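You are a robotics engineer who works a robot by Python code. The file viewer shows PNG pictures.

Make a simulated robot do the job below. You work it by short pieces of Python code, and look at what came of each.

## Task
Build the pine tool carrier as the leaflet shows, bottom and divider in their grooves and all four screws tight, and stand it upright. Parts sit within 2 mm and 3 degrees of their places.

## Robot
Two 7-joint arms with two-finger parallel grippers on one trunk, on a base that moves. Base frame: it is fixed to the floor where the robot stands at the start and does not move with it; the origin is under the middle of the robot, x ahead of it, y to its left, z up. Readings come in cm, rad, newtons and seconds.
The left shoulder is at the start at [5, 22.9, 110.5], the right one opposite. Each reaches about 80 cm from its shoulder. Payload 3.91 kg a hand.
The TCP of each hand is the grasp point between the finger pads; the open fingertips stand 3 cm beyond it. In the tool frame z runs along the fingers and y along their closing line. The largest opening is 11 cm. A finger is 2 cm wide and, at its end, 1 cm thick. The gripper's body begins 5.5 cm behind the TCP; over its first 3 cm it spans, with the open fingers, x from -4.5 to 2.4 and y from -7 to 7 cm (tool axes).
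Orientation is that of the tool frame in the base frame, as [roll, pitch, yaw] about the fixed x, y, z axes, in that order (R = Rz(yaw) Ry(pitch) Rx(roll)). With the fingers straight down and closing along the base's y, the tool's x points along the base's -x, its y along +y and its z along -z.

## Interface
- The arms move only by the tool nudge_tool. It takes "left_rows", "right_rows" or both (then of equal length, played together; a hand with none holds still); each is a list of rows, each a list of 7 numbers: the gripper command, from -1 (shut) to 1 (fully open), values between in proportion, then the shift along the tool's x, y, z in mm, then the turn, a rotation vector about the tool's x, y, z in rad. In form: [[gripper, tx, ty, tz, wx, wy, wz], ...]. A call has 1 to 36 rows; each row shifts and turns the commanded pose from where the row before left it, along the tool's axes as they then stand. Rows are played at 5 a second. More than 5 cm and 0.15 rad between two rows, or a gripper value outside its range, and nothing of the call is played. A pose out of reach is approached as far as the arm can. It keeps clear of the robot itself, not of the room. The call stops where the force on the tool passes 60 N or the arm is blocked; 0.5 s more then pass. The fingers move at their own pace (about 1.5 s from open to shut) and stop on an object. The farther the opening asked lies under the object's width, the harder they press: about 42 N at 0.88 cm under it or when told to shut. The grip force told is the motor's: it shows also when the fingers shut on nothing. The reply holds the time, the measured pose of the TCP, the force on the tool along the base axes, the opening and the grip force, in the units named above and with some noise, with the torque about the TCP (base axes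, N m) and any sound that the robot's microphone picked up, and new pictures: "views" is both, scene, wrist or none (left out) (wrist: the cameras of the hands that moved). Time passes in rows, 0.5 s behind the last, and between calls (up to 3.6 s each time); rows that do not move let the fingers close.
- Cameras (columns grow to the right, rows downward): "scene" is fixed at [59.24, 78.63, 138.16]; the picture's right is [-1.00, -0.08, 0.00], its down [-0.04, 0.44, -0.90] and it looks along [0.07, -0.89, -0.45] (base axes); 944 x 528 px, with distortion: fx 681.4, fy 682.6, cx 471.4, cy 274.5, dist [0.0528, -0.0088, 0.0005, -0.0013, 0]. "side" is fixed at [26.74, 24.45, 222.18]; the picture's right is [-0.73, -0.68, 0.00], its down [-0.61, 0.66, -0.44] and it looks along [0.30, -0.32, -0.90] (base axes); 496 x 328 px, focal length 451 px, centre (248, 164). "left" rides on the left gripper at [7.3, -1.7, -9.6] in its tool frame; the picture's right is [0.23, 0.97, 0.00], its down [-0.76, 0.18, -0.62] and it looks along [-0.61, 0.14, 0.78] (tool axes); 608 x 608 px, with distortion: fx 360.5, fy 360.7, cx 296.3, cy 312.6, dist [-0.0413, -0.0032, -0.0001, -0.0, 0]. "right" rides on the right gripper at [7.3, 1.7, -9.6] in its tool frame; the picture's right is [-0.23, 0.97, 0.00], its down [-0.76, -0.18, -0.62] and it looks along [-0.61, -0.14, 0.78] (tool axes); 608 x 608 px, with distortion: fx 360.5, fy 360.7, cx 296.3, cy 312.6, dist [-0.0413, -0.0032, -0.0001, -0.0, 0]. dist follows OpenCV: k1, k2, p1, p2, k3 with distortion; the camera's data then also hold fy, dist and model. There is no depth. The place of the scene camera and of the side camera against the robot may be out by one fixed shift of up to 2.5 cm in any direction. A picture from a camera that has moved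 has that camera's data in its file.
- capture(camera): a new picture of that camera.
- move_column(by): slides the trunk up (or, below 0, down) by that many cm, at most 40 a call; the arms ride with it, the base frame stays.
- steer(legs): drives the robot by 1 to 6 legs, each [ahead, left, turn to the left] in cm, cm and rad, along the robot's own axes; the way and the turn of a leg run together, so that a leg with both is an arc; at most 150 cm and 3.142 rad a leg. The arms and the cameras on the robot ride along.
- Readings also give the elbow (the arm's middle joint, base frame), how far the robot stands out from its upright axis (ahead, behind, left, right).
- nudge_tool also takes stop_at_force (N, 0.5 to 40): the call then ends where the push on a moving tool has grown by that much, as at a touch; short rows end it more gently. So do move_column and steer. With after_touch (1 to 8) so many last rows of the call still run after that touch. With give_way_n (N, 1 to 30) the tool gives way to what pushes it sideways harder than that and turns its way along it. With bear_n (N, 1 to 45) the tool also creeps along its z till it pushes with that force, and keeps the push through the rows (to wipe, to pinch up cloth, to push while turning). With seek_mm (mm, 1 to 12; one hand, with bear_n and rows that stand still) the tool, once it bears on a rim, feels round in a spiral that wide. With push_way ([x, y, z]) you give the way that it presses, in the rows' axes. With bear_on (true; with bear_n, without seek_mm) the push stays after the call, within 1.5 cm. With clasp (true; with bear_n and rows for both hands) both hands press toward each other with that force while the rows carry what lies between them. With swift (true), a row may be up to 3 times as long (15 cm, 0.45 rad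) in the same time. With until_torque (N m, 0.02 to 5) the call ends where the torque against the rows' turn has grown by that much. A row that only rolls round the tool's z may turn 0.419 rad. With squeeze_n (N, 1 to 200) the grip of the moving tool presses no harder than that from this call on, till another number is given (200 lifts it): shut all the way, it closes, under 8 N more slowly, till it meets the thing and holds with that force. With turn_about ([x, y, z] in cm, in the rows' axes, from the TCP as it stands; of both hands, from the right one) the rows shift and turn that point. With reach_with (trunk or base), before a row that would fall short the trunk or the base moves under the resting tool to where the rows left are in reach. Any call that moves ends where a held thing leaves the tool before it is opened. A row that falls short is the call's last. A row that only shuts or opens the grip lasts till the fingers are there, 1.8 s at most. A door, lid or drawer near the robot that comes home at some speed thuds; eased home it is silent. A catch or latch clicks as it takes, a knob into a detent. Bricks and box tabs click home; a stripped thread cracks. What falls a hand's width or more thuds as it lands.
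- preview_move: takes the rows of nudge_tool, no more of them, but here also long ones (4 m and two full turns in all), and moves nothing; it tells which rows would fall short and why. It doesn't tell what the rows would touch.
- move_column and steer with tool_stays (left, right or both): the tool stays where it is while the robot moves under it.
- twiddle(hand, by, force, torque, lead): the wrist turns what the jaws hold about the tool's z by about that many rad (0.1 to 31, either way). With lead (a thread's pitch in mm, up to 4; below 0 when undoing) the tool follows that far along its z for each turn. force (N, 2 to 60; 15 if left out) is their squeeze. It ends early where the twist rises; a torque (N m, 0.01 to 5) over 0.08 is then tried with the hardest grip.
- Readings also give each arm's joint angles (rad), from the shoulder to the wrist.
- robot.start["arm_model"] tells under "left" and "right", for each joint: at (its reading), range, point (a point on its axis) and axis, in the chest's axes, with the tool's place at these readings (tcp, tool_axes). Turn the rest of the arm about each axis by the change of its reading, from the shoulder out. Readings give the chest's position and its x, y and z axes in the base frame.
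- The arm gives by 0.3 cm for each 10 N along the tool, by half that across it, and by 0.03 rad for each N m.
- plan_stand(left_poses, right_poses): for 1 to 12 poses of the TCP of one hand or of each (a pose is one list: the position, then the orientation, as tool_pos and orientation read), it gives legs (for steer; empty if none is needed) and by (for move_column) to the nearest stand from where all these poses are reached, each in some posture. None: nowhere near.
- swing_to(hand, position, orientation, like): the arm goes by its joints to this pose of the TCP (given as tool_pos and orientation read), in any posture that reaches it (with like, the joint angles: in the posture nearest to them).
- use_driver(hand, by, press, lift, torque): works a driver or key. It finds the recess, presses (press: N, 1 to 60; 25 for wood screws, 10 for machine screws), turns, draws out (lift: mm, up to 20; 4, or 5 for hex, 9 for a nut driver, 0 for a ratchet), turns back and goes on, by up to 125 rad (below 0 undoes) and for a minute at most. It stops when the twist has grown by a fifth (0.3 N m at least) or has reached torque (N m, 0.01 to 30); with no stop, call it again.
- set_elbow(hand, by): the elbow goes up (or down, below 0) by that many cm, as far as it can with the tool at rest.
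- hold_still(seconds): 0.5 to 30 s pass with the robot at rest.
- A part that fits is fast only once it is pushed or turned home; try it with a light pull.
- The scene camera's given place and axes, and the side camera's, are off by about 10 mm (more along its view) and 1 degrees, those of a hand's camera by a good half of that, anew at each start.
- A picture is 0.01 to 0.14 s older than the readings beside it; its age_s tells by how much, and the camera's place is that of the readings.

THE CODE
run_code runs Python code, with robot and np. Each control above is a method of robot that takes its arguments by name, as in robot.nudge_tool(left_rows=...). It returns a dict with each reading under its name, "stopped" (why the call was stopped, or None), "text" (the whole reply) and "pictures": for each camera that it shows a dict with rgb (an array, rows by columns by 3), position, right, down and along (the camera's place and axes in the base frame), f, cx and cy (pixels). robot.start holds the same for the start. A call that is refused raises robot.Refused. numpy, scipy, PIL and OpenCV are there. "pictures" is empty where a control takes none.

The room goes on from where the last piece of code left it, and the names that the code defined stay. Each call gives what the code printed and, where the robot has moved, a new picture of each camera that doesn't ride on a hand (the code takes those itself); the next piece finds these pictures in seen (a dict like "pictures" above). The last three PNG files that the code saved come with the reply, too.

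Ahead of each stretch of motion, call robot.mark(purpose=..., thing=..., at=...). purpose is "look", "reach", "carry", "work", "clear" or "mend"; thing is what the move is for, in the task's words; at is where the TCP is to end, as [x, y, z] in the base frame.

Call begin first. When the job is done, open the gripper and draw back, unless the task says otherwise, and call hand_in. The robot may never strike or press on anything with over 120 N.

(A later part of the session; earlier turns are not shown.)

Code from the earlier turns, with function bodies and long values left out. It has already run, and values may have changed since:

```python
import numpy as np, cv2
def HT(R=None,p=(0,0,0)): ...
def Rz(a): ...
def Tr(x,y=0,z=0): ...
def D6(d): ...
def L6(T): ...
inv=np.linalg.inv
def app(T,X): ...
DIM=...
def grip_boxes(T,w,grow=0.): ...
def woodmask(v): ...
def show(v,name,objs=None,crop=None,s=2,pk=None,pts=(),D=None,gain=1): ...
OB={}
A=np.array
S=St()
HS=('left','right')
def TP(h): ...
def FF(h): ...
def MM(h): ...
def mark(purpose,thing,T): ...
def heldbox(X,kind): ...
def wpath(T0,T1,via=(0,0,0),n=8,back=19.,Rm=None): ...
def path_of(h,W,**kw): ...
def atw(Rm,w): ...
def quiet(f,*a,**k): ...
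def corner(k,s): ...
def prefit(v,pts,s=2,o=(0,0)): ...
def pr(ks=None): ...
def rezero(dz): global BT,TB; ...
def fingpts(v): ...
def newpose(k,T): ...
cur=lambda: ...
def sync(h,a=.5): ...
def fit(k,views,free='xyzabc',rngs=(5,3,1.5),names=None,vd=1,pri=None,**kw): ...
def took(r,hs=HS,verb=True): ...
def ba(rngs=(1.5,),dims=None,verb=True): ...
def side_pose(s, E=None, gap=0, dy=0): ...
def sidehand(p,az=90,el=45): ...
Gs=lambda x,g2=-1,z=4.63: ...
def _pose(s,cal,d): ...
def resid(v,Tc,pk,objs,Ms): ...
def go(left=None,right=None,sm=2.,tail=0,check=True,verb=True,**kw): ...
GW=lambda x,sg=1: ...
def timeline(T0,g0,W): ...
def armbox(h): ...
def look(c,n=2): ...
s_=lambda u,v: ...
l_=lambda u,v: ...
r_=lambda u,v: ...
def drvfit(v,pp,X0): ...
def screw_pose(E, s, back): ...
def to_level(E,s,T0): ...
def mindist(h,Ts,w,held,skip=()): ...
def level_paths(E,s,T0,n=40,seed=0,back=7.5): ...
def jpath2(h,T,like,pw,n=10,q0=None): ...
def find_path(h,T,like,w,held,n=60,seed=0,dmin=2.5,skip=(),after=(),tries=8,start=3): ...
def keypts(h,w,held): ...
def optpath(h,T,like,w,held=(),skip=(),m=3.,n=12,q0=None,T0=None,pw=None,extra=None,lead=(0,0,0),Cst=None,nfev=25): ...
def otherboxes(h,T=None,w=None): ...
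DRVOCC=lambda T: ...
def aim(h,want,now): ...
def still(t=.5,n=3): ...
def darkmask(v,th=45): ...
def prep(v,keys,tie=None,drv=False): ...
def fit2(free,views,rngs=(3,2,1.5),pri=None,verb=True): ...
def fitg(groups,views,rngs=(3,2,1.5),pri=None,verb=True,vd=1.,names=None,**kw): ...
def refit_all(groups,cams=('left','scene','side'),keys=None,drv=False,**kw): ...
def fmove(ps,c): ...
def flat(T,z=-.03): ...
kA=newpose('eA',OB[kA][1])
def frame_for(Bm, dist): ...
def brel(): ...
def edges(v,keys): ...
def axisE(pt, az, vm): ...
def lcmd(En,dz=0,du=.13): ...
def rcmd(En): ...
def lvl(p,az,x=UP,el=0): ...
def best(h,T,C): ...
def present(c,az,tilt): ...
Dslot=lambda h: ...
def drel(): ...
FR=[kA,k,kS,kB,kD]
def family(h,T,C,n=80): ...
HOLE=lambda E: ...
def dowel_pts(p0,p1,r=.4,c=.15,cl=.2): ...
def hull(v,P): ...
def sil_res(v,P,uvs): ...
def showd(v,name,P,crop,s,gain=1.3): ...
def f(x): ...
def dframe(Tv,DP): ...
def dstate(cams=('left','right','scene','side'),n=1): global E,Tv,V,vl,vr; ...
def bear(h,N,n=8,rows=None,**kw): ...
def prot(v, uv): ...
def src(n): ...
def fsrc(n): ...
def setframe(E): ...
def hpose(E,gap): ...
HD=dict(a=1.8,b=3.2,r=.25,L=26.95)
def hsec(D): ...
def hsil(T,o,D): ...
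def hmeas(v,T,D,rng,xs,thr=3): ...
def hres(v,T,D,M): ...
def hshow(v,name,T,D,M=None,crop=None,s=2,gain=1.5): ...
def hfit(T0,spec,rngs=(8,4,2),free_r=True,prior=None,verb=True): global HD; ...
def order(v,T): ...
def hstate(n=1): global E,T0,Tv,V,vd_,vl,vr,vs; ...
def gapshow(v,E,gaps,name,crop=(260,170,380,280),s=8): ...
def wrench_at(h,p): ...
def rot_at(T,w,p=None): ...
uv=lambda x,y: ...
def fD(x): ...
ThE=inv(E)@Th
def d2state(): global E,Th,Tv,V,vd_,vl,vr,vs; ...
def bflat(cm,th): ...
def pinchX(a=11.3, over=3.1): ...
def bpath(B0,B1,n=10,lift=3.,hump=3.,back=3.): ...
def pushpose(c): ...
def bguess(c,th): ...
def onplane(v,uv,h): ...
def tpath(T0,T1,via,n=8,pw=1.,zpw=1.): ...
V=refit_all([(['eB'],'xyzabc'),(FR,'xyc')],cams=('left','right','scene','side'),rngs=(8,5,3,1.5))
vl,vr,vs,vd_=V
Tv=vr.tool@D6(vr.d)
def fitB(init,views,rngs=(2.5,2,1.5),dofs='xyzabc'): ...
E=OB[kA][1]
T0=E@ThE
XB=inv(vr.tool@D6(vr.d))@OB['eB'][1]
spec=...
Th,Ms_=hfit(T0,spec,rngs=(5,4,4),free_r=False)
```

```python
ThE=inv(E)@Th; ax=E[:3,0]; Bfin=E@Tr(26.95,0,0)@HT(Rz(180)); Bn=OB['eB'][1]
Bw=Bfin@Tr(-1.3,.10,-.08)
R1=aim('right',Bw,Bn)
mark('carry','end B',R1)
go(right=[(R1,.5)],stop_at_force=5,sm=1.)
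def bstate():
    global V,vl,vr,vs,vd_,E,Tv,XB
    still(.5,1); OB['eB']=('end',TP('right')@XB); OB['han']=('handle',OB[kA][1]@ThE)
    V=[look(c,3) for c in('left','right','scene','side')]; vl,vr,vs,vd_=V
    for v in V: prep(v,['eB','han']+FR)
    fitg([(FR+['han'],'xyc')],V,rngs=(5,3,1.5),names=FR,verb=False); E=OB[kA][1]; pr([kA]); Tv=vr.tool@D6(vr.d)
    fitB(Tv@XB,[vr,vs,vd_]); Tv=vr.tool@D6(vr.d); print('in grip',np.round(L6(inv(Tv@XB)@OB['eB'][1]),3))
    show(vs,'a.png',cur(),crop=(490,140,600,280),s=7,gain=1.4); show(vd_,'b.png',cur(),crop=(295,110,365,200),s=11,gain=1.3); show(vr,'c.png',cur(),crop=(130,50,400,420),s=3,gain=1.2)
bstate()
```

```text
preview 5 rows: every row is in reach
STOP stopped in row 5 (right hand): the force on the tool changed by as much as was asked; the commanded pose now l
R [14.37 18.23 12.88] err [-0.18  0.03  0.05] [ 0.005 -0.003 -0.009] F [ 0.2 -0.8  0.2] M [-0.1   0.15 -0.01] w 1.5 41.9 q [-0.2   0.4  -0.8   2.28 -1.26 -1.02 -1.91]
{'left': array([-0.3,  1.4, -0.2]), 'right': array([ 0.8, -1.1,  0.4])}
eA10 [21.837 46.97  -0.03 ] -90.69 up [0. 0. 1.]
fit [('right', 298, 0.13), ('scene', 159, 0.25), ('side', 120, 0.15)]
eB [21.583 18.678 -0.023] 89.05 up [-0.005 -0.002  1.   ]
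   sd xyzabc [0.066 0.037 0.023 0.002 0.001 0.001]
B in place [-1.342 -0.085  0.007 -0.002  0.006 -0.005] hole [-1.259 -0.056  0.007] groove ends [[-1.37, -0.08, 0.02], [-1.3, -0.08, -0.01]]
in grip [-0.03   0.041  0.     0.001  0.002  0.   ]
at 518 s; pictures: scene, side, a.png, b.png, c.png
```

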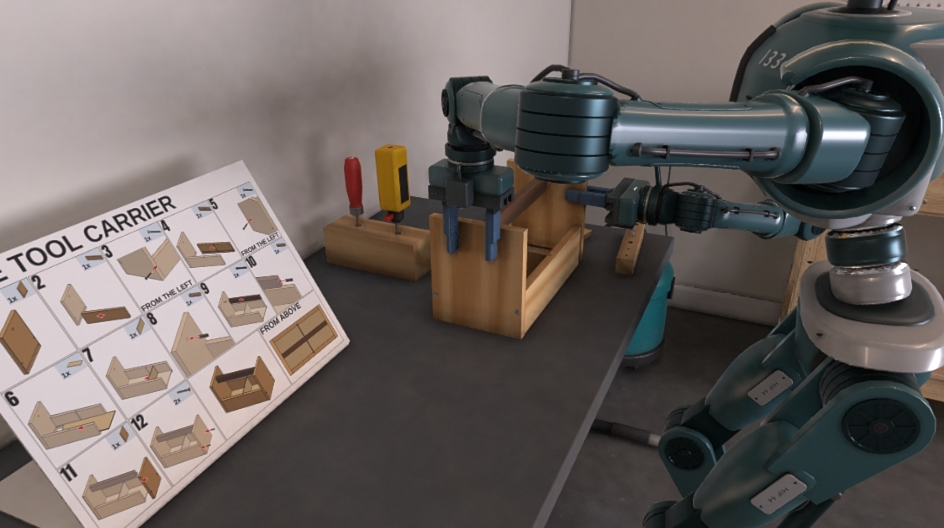

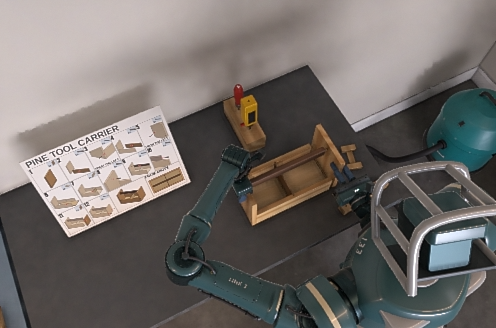

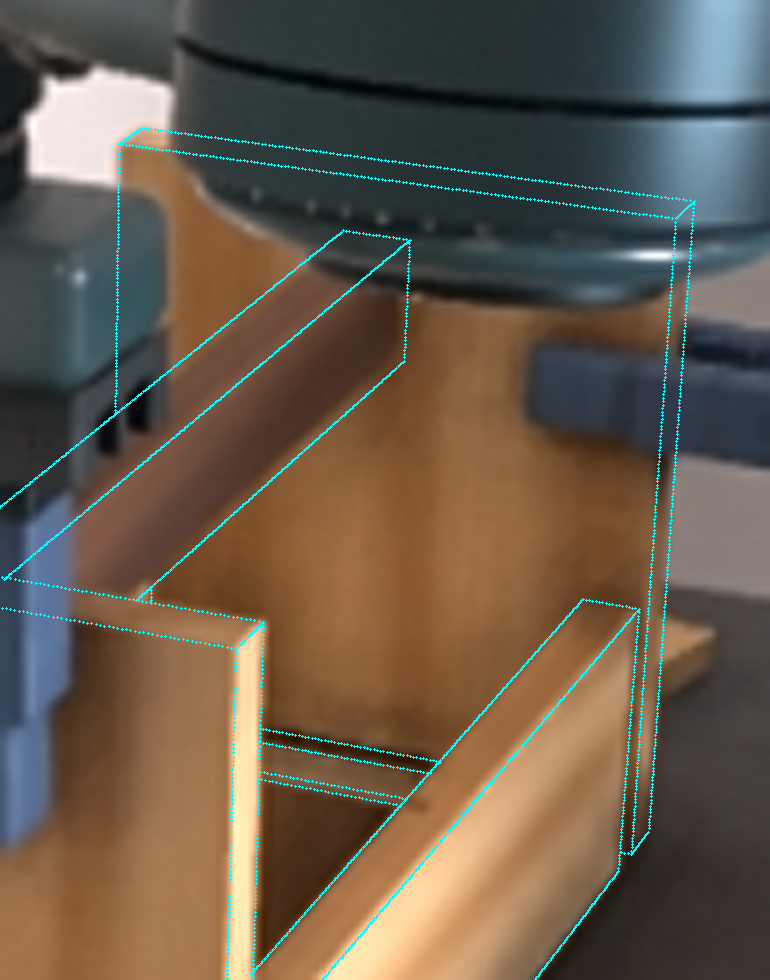

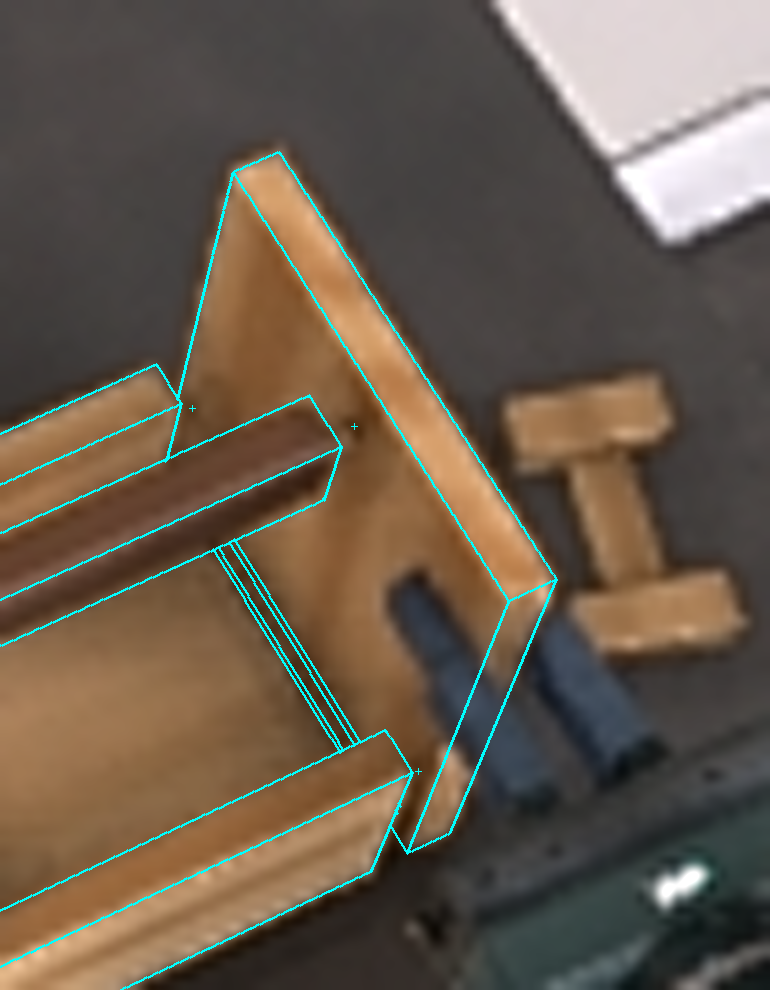

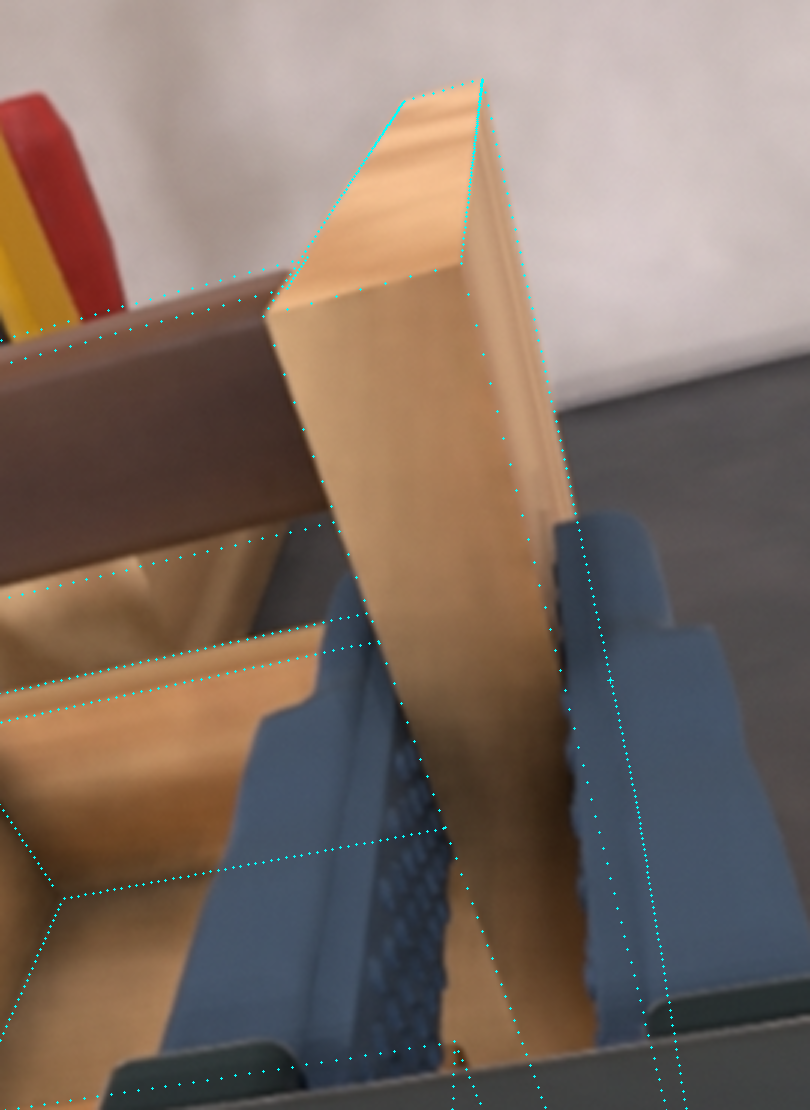

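```python
Bfin=E@Tr(26.95,0,0)@HT(Rz(180)); Bn=OB['eB'][1]; ax=E[:3,0]
R1=aim('right',Bfin@Tr(-1.1,.045,0.02),Bn); R2=Tr(-ax*1.1)@R1
mark('work','end B',R2)
go(right=[(R1,-2),(R2,.2)],stop_at_force=8,sm=1.)
bstate()
```

```text
preview 9 rows: every row is in reach
STOP stopped in row 9 (right hand): the force on the tool changed by as much as was asked; the commanded pose now l
R [14.31 19.28 12.91] err [-0.15  0.    0.05] [ 0.008 -0.    -0.008] F [-0.4 -1.8 -1. ] M [-0.03  0.01 -0.03] w 1.5 41.9 q [-0.14  0.41 -0.87  2.27 -1.25 -1.08 -1.9 ]
{'left': array([-0.7,  0.8, -0.2]), 'right': array([-0.2, -1.1, -0.4])}
eA10 [21.928 47.054 -0.03 ] -90.88 up [0. 0. 1.]
fit [('right', 308, 0.13), ('scene', 156, 0.2), ('side', 107, 0.18)]
eB [21.102 20.025  0.064] 89.54 up [0.004 0.005 1.   ]
   sd xyzabc [0.069 0.047 0.024 0.003 0.001 0.001]
B in place [-0.088  0.411  0.094  0.005 -0.004  0.007] hole [-0.149  0.34   0.094] groove ends [[-0.04, 0.41, 0.06], [-0.14, 0.4, 0.13]]
in grip [-0.056  0.267  0.031  0.002  0.     0.002]
at 521 s; pictures: scene, side, a.png, b.png, c.png
```

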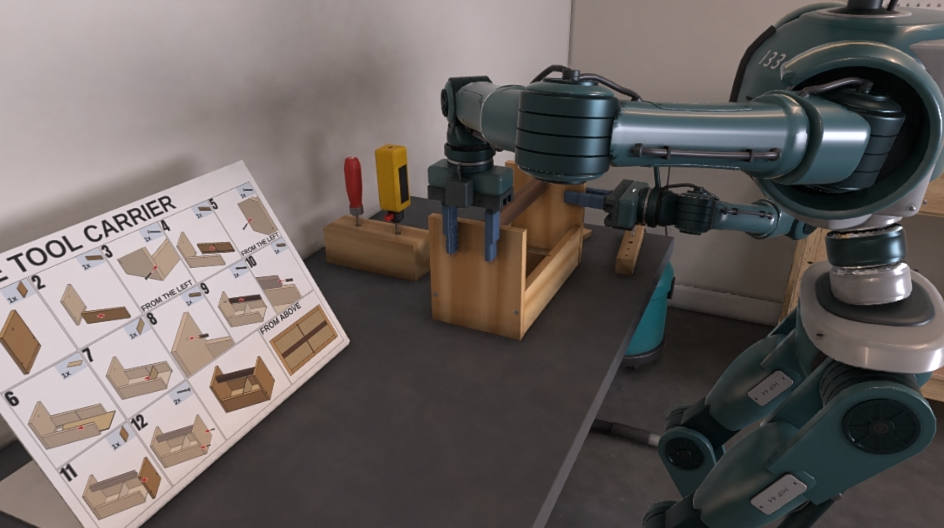

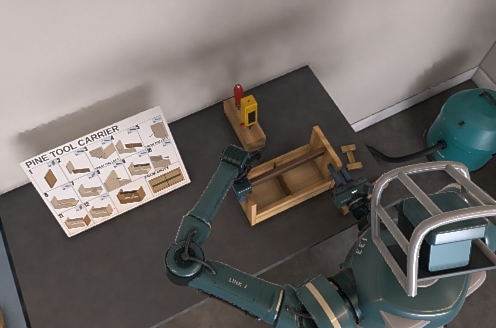

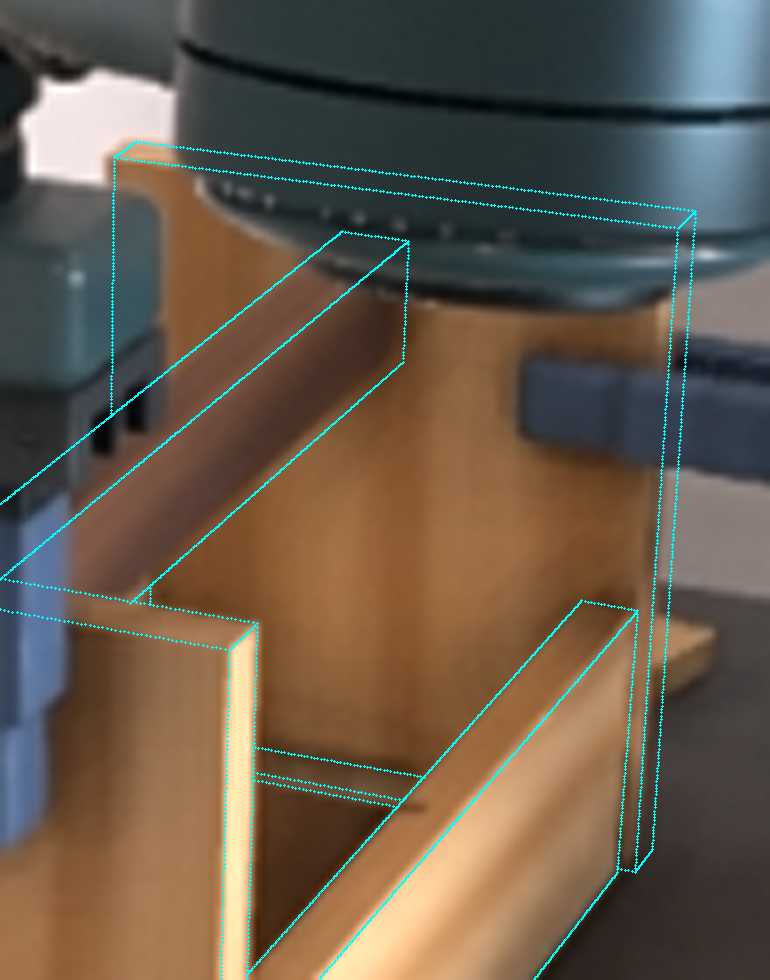

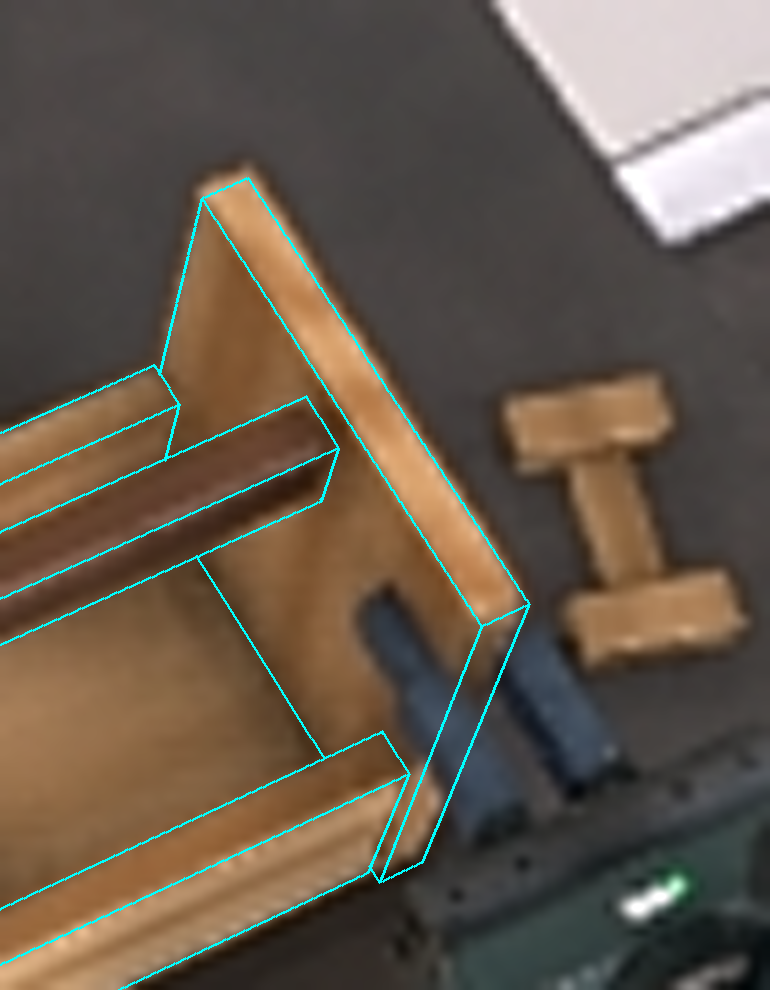

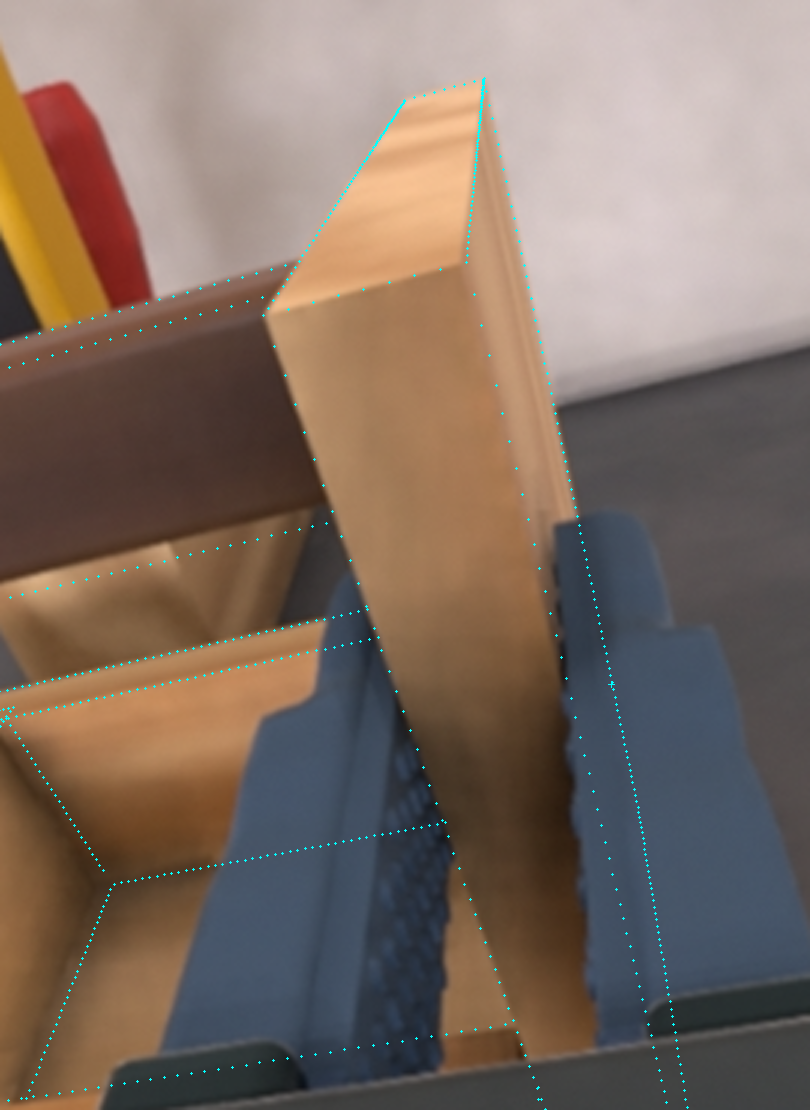

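```python
R0=S.cmd['right']; L0=S.cmd['left']
mark('work','end B',Tr(-ax*.15)@R0)
go(right=[(Tr(-ax*1.0)@rot_at(R0,[0,0,.015]),-6)],left=[(Tr(ax*1.05)@L0,-6)],sm=1.,tail=2)
def fitB(init,views,rngs=(2.5,2,1.5),dofs='xyzabc'):
    OB['eB']=('end',init)
    for v in views:
        v.keys=['eB','han']+FR
        if v.c in('scene','side'):
            im=cv2.GaussianBlur(v.img,(0,0),1.); v.mask=cv2.dilate(((im[...,2]>im[...,0]*1.25+6)).astype(np.uint8),np.ones((3,3),np.uint8))>0; v.extra=[b for h in HS for b in grip_boxes(TP(h),S.r[h+'_width'],.2)]+armbox('left')
    fitg([(['eB'],dofs)],views,rngs=rngs,names=['eB']+FR,pri=(.3,.06,.1,.02,.02,.02) if 0 else (.06,.3,.1,.02,.02,.02))
    Bfin=OB[kA][1]@Tr(26.95,0,0)@HT(Rz(180)); D_=inv(Bfin)@OB['eB'][1]
    print('B in place',np.round(L6(D_),3),'hole',np.round(app(D_,[0,0,14.93])-[0,0,14.93],3),'groove ends',np.round(app(D_,A([[0,-6.6,1.38],[0,6.6,1.38]]))-A([[0,-6.6,1.38],[0,6.6,1.38]]),2).tolist())
bstate()
```

```text
preview 7 rows: every row is in reach
STOP: None {'left_mean force': [10.54, 20.38, 1.08], 'right_mean force': [-11.89, -18.62, -0.04]}
L [22.14 49.42 16.12] err [ 0.22  0.92 -0.15] [ 0.01  -0.002  0.011] F [ 1.9 21.8  0.8] M [-0.18  0.03 -0.2 ] w 5.03 0.0 q [ 1.73  0.71 -1.79  1.7  -1.47  1.45 -0.68]
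R [14.39 19.45 12.92] err [-0.09 -0.83  0.06] [ 0.002  0.003 -0.034] F [ -4.5 -22.4   0.1] M [-0.1   0.22 -0.39] w 1.5 41.6 q [-0.11  0.41 -0.89  2.26 -1.25 -1.12 -1.9 ]
{'left': array([ 2.6, 22.9,  1.7]), 'right': array([ -5.1, -21.6,   0.4])}
eA10 [22.103 46.968 -0.03 ] -91.06 up [0. 0. 1.]
fit [('right', 302, 0.13), ('scene', 138, 0.19), ('side', 94, 0.18)]
eB [21.539 19.852 -0.045] 88.46 up [-0.003  0.003  1.   ]
   sd xyzabc [0.046 0.035 0.022 0.002 0.001 0.001]
B in place [-0.172  0.064 -0.015  0.003  0.003 -0.008] hole [-0.13   0.016 -0.015] groove ends [[-0.22, 0.06, -0.04], [-0.11, 0.06, 0.01]]
in grip [-0.047  0.033  0.002  0.     0.001 -0.002]
at 523 s; pictures: scene, side, a.png, b.png, c.png
```

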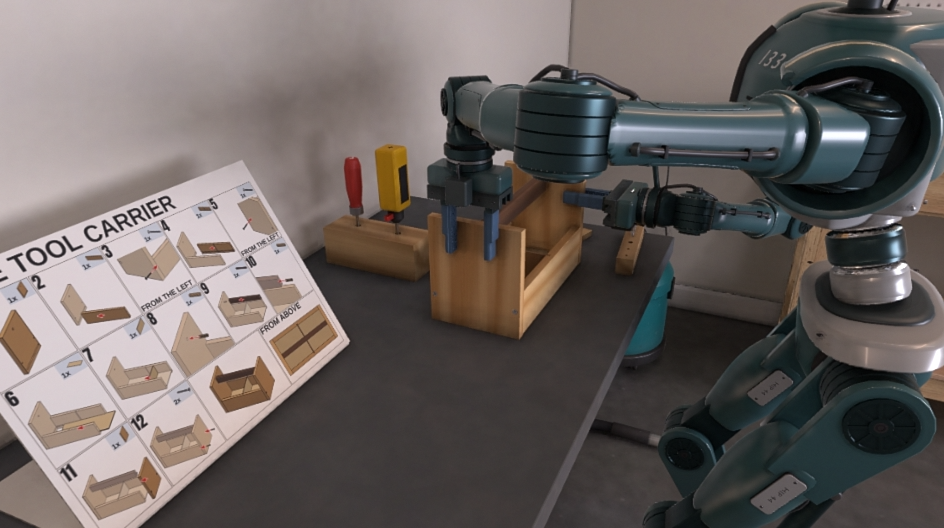

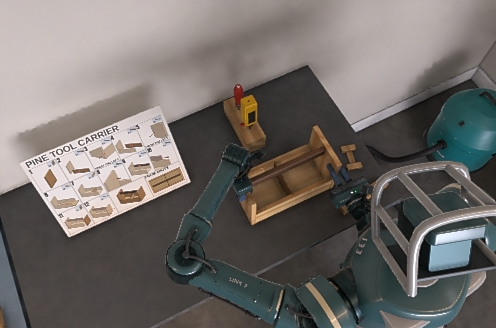

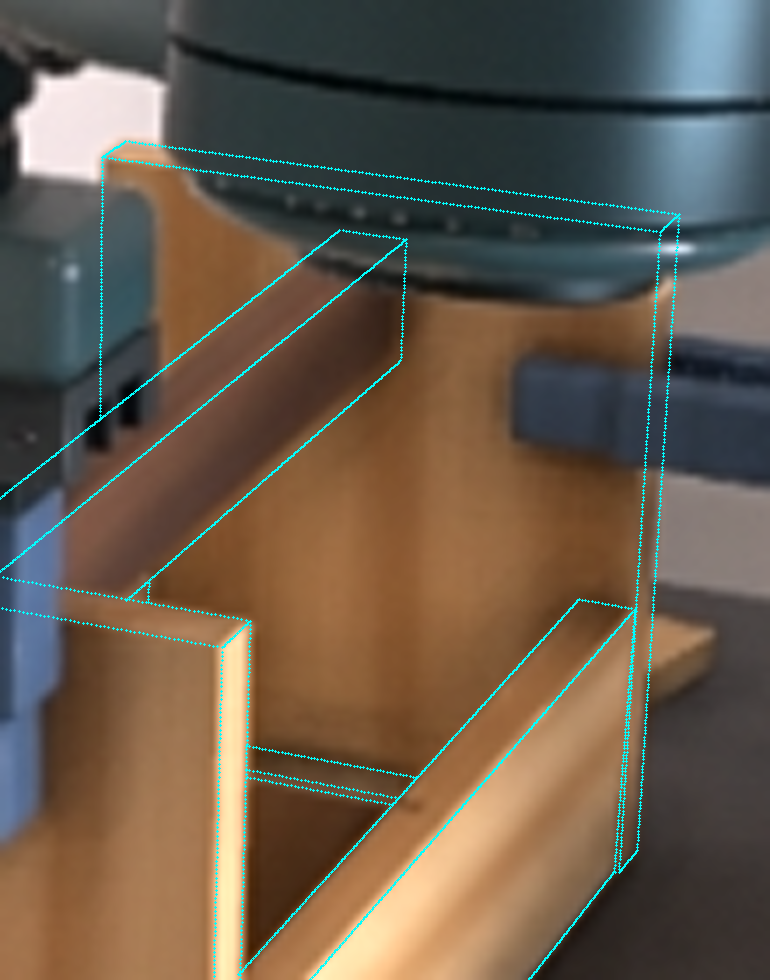

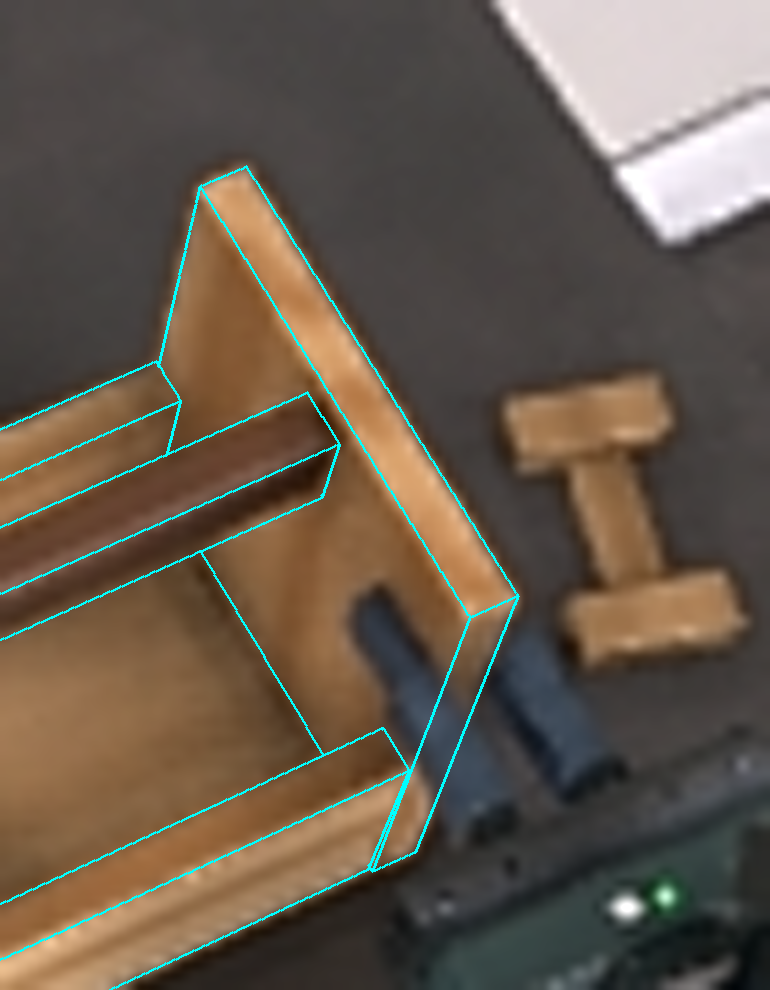

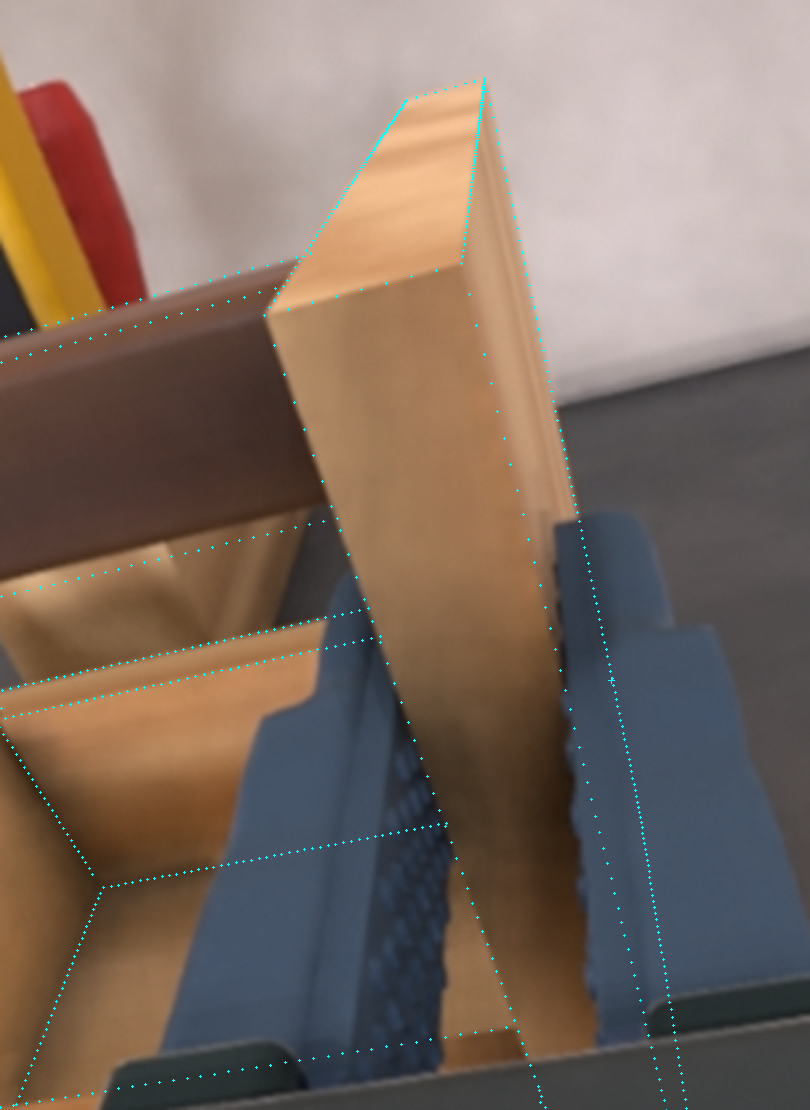

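```python
R0=S.cmd['right']; L0=S.cmd['left']
go(right=[(Tr(-ax*.2)@Tr(-.12,0,0)@rot_at(R0,[0,0,.04]),-5)],left=[(Tr(ax*.2)@L0,-5)],sm=1.,tail=2)
print('centre of push beyond TCP, cm',round(float(MM('right')[2]/FF('right')[1]*100),1))
bstate()
```

```text
preview 6 rows: every row is in reach
STOP: None {'left_mean force': [10.66, 23.58, 1.99], 'right_mean force': [-9.63, -21.66, -2.4]}
L [22.14 49.37 16.12] err [ 0.22  1.07 -0.15] [ 0.01  -0.002  0.011] F [ 1.5 26.   1.6] M [-0.2  -0.01 -0.24] w 5.03 0.0 q [ 1.73  0.71 -1.79  1.7  -1.47  1.45 -0.67]
R [14.36 19.41 12.92] err [ 0.   -1.07  0.06] [ 0.002 -0.002 -0.058] F [ -0.8 -24.   -1.7] M [ 0.03  0.19 -1.06] w 1.46 42.2 q [-0.11  0.43 -0.89  2.27 -1.24 -1.1  -1.89]
centre of push beyond TCP, cm 4.4
{'left': array([ 2. , 26.3,  2.4]), 'right': array([ -1. , -23.9,  -1.4])}
eA10 [22.092 46.937 -0.03 ] -91.05 up [0. 0. 1.]
fit [('right', 314, 0.12), ('scene', 134, 0.2), ('side', 95, 0.17)]
eB [21.559 19.875 -0.02 ] 88.97 up [-0.003  0.     1.   ]
   sd xyzabc [0.044 0.036 0.021 0.002 0.001 0.001]
B in place [-0.118  0.037  0.01   0.     0.003  0.   ] hole [-0.075  0.036  0.01 ] groove ends [[-0.11, 0.04, 0.01], [-0.12, 0.04, 0.01]]
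in grip [-0.088  0.011  0.001  0.001 -0.    -0.012]
at 525 s; pictures: scene, side, a.png, b.png, c.png
```

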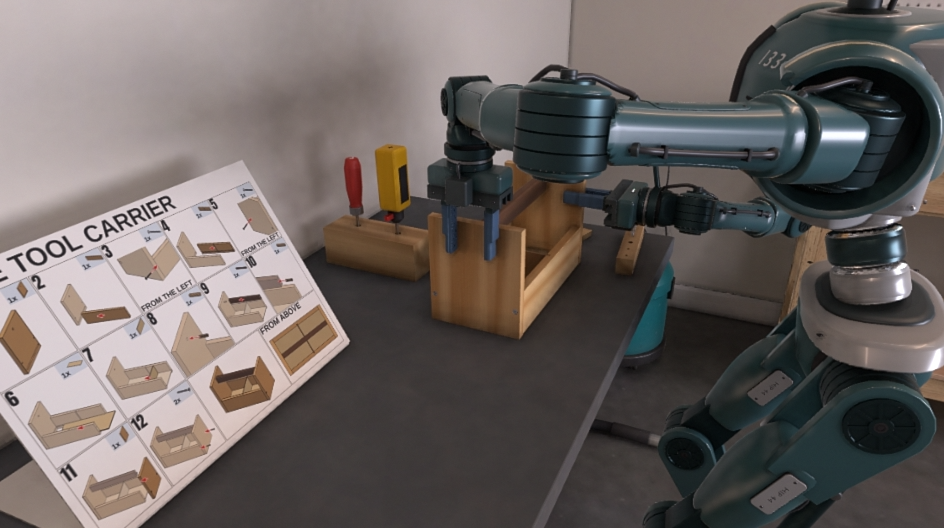

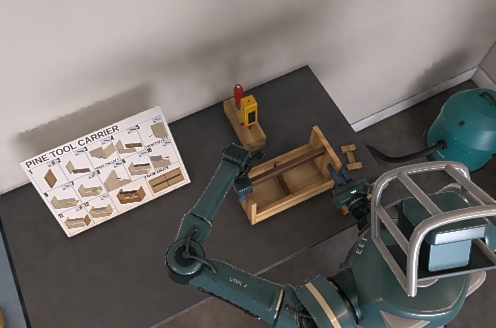

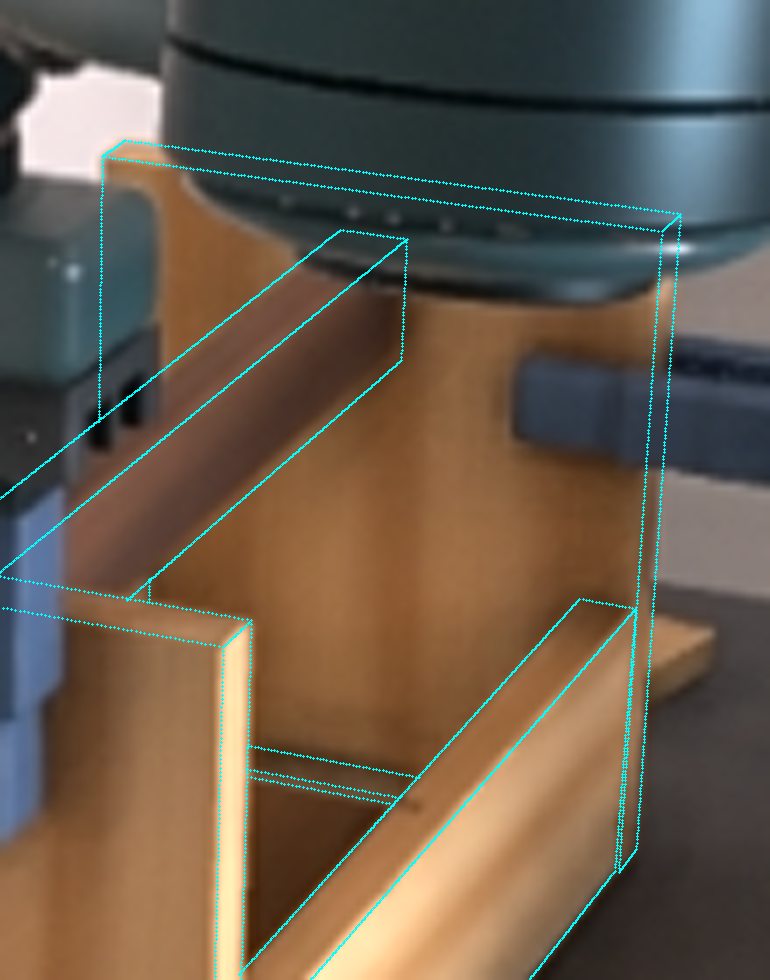

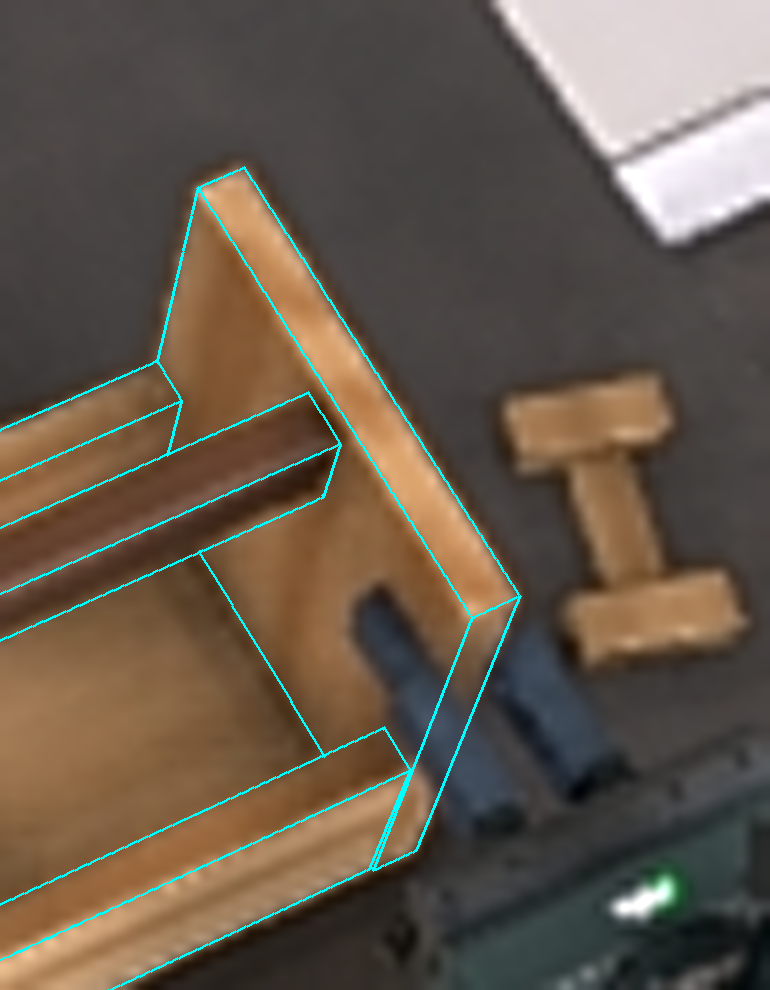

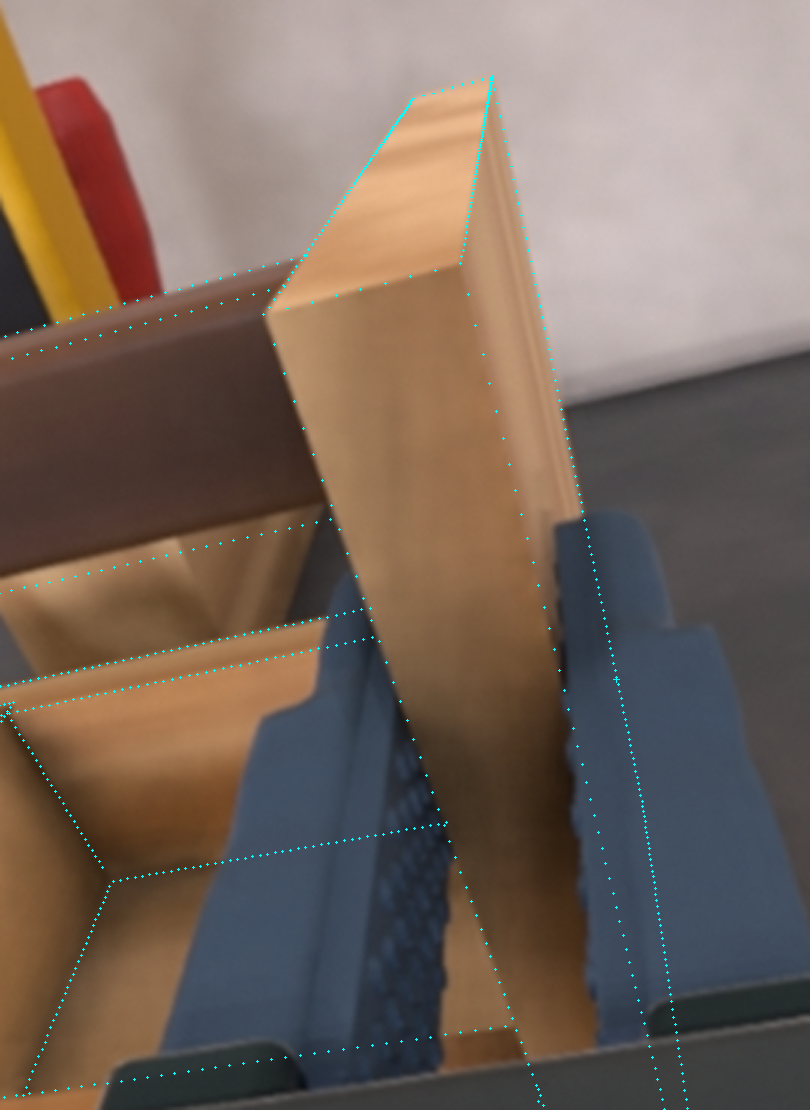

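```python
R0=S.cmd['right']; L0=S.cmd['left']
go(right=[(Tr(-ax*.42)@rot_at(R0,[0,0,.035]),-4)],left=[(Tr(ax*.4)@L0,-4)],sm=1.,tail=2)
print('centre of push beyond TCP, cm',round(float(MM('right')[2]/FF('right')[1]*100),1))
XB0=XB.copy(); bstate()
```

```text
preview 5 rows: every row is in reach
STOP: None {'left_mean force': [14.37, 32.42, 2.73], 'right_mean force': [-14.0, -31.47, -0.31]}
L [22.15 49.42 16.06] err [ 0.24  1.53 -0.21] [ 0.011 -0.002  0.011] F [ 2.  36.1  3.3] M [-0.33 -0.06 -0.35] w 5.03 0.1 q [ 1.73  0.71 -1.78  1.71 -1.47  1.45 -0.67]
R [14.36 19.47 13.07] err [-0.   -1.43  0.21] [ 0.003 -0.002 -0.082] F [ -1.8 -35.3   0. ] M [ 0.08  0.28 -1.66] w 1.47 41.8 q [-0.11  0.44 -0.89  2.27 -1.24 -1.1  -1.89]
centre of push beyond TCP, cm 4.7
{'left': array([ 2.4, 36.2,  2.6]), 'right': array([ -2.1, -34.5,  -0.1])}
eA10 [22.072 46.918 -0.03 ] -91.01 up [0. 0. 1.]
fit [('right', 267, 0.12), ('scene', 132, 0.17), ('side', 95, 0.23)]
eB [21.408 20.324  0.081] 90.65 up [0.003 0.001 1.   ]
   sd xyzabc [0.045 0.054 0.024 0.003 0.002 0.001]
B in place [ 0.349  0.194  0.111  0.001 -0.003  0.029] hole [0.307 0.179 0.111] groove ends [[0.54, 0.2, 0.11], [0.15, 0.19, 0.12]]
in grip [ 0.139 -0.017 -0.003  0.    -0.005  0.007]
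at 527 s; pictures: scene, side, a.png, b.png, c.png
```

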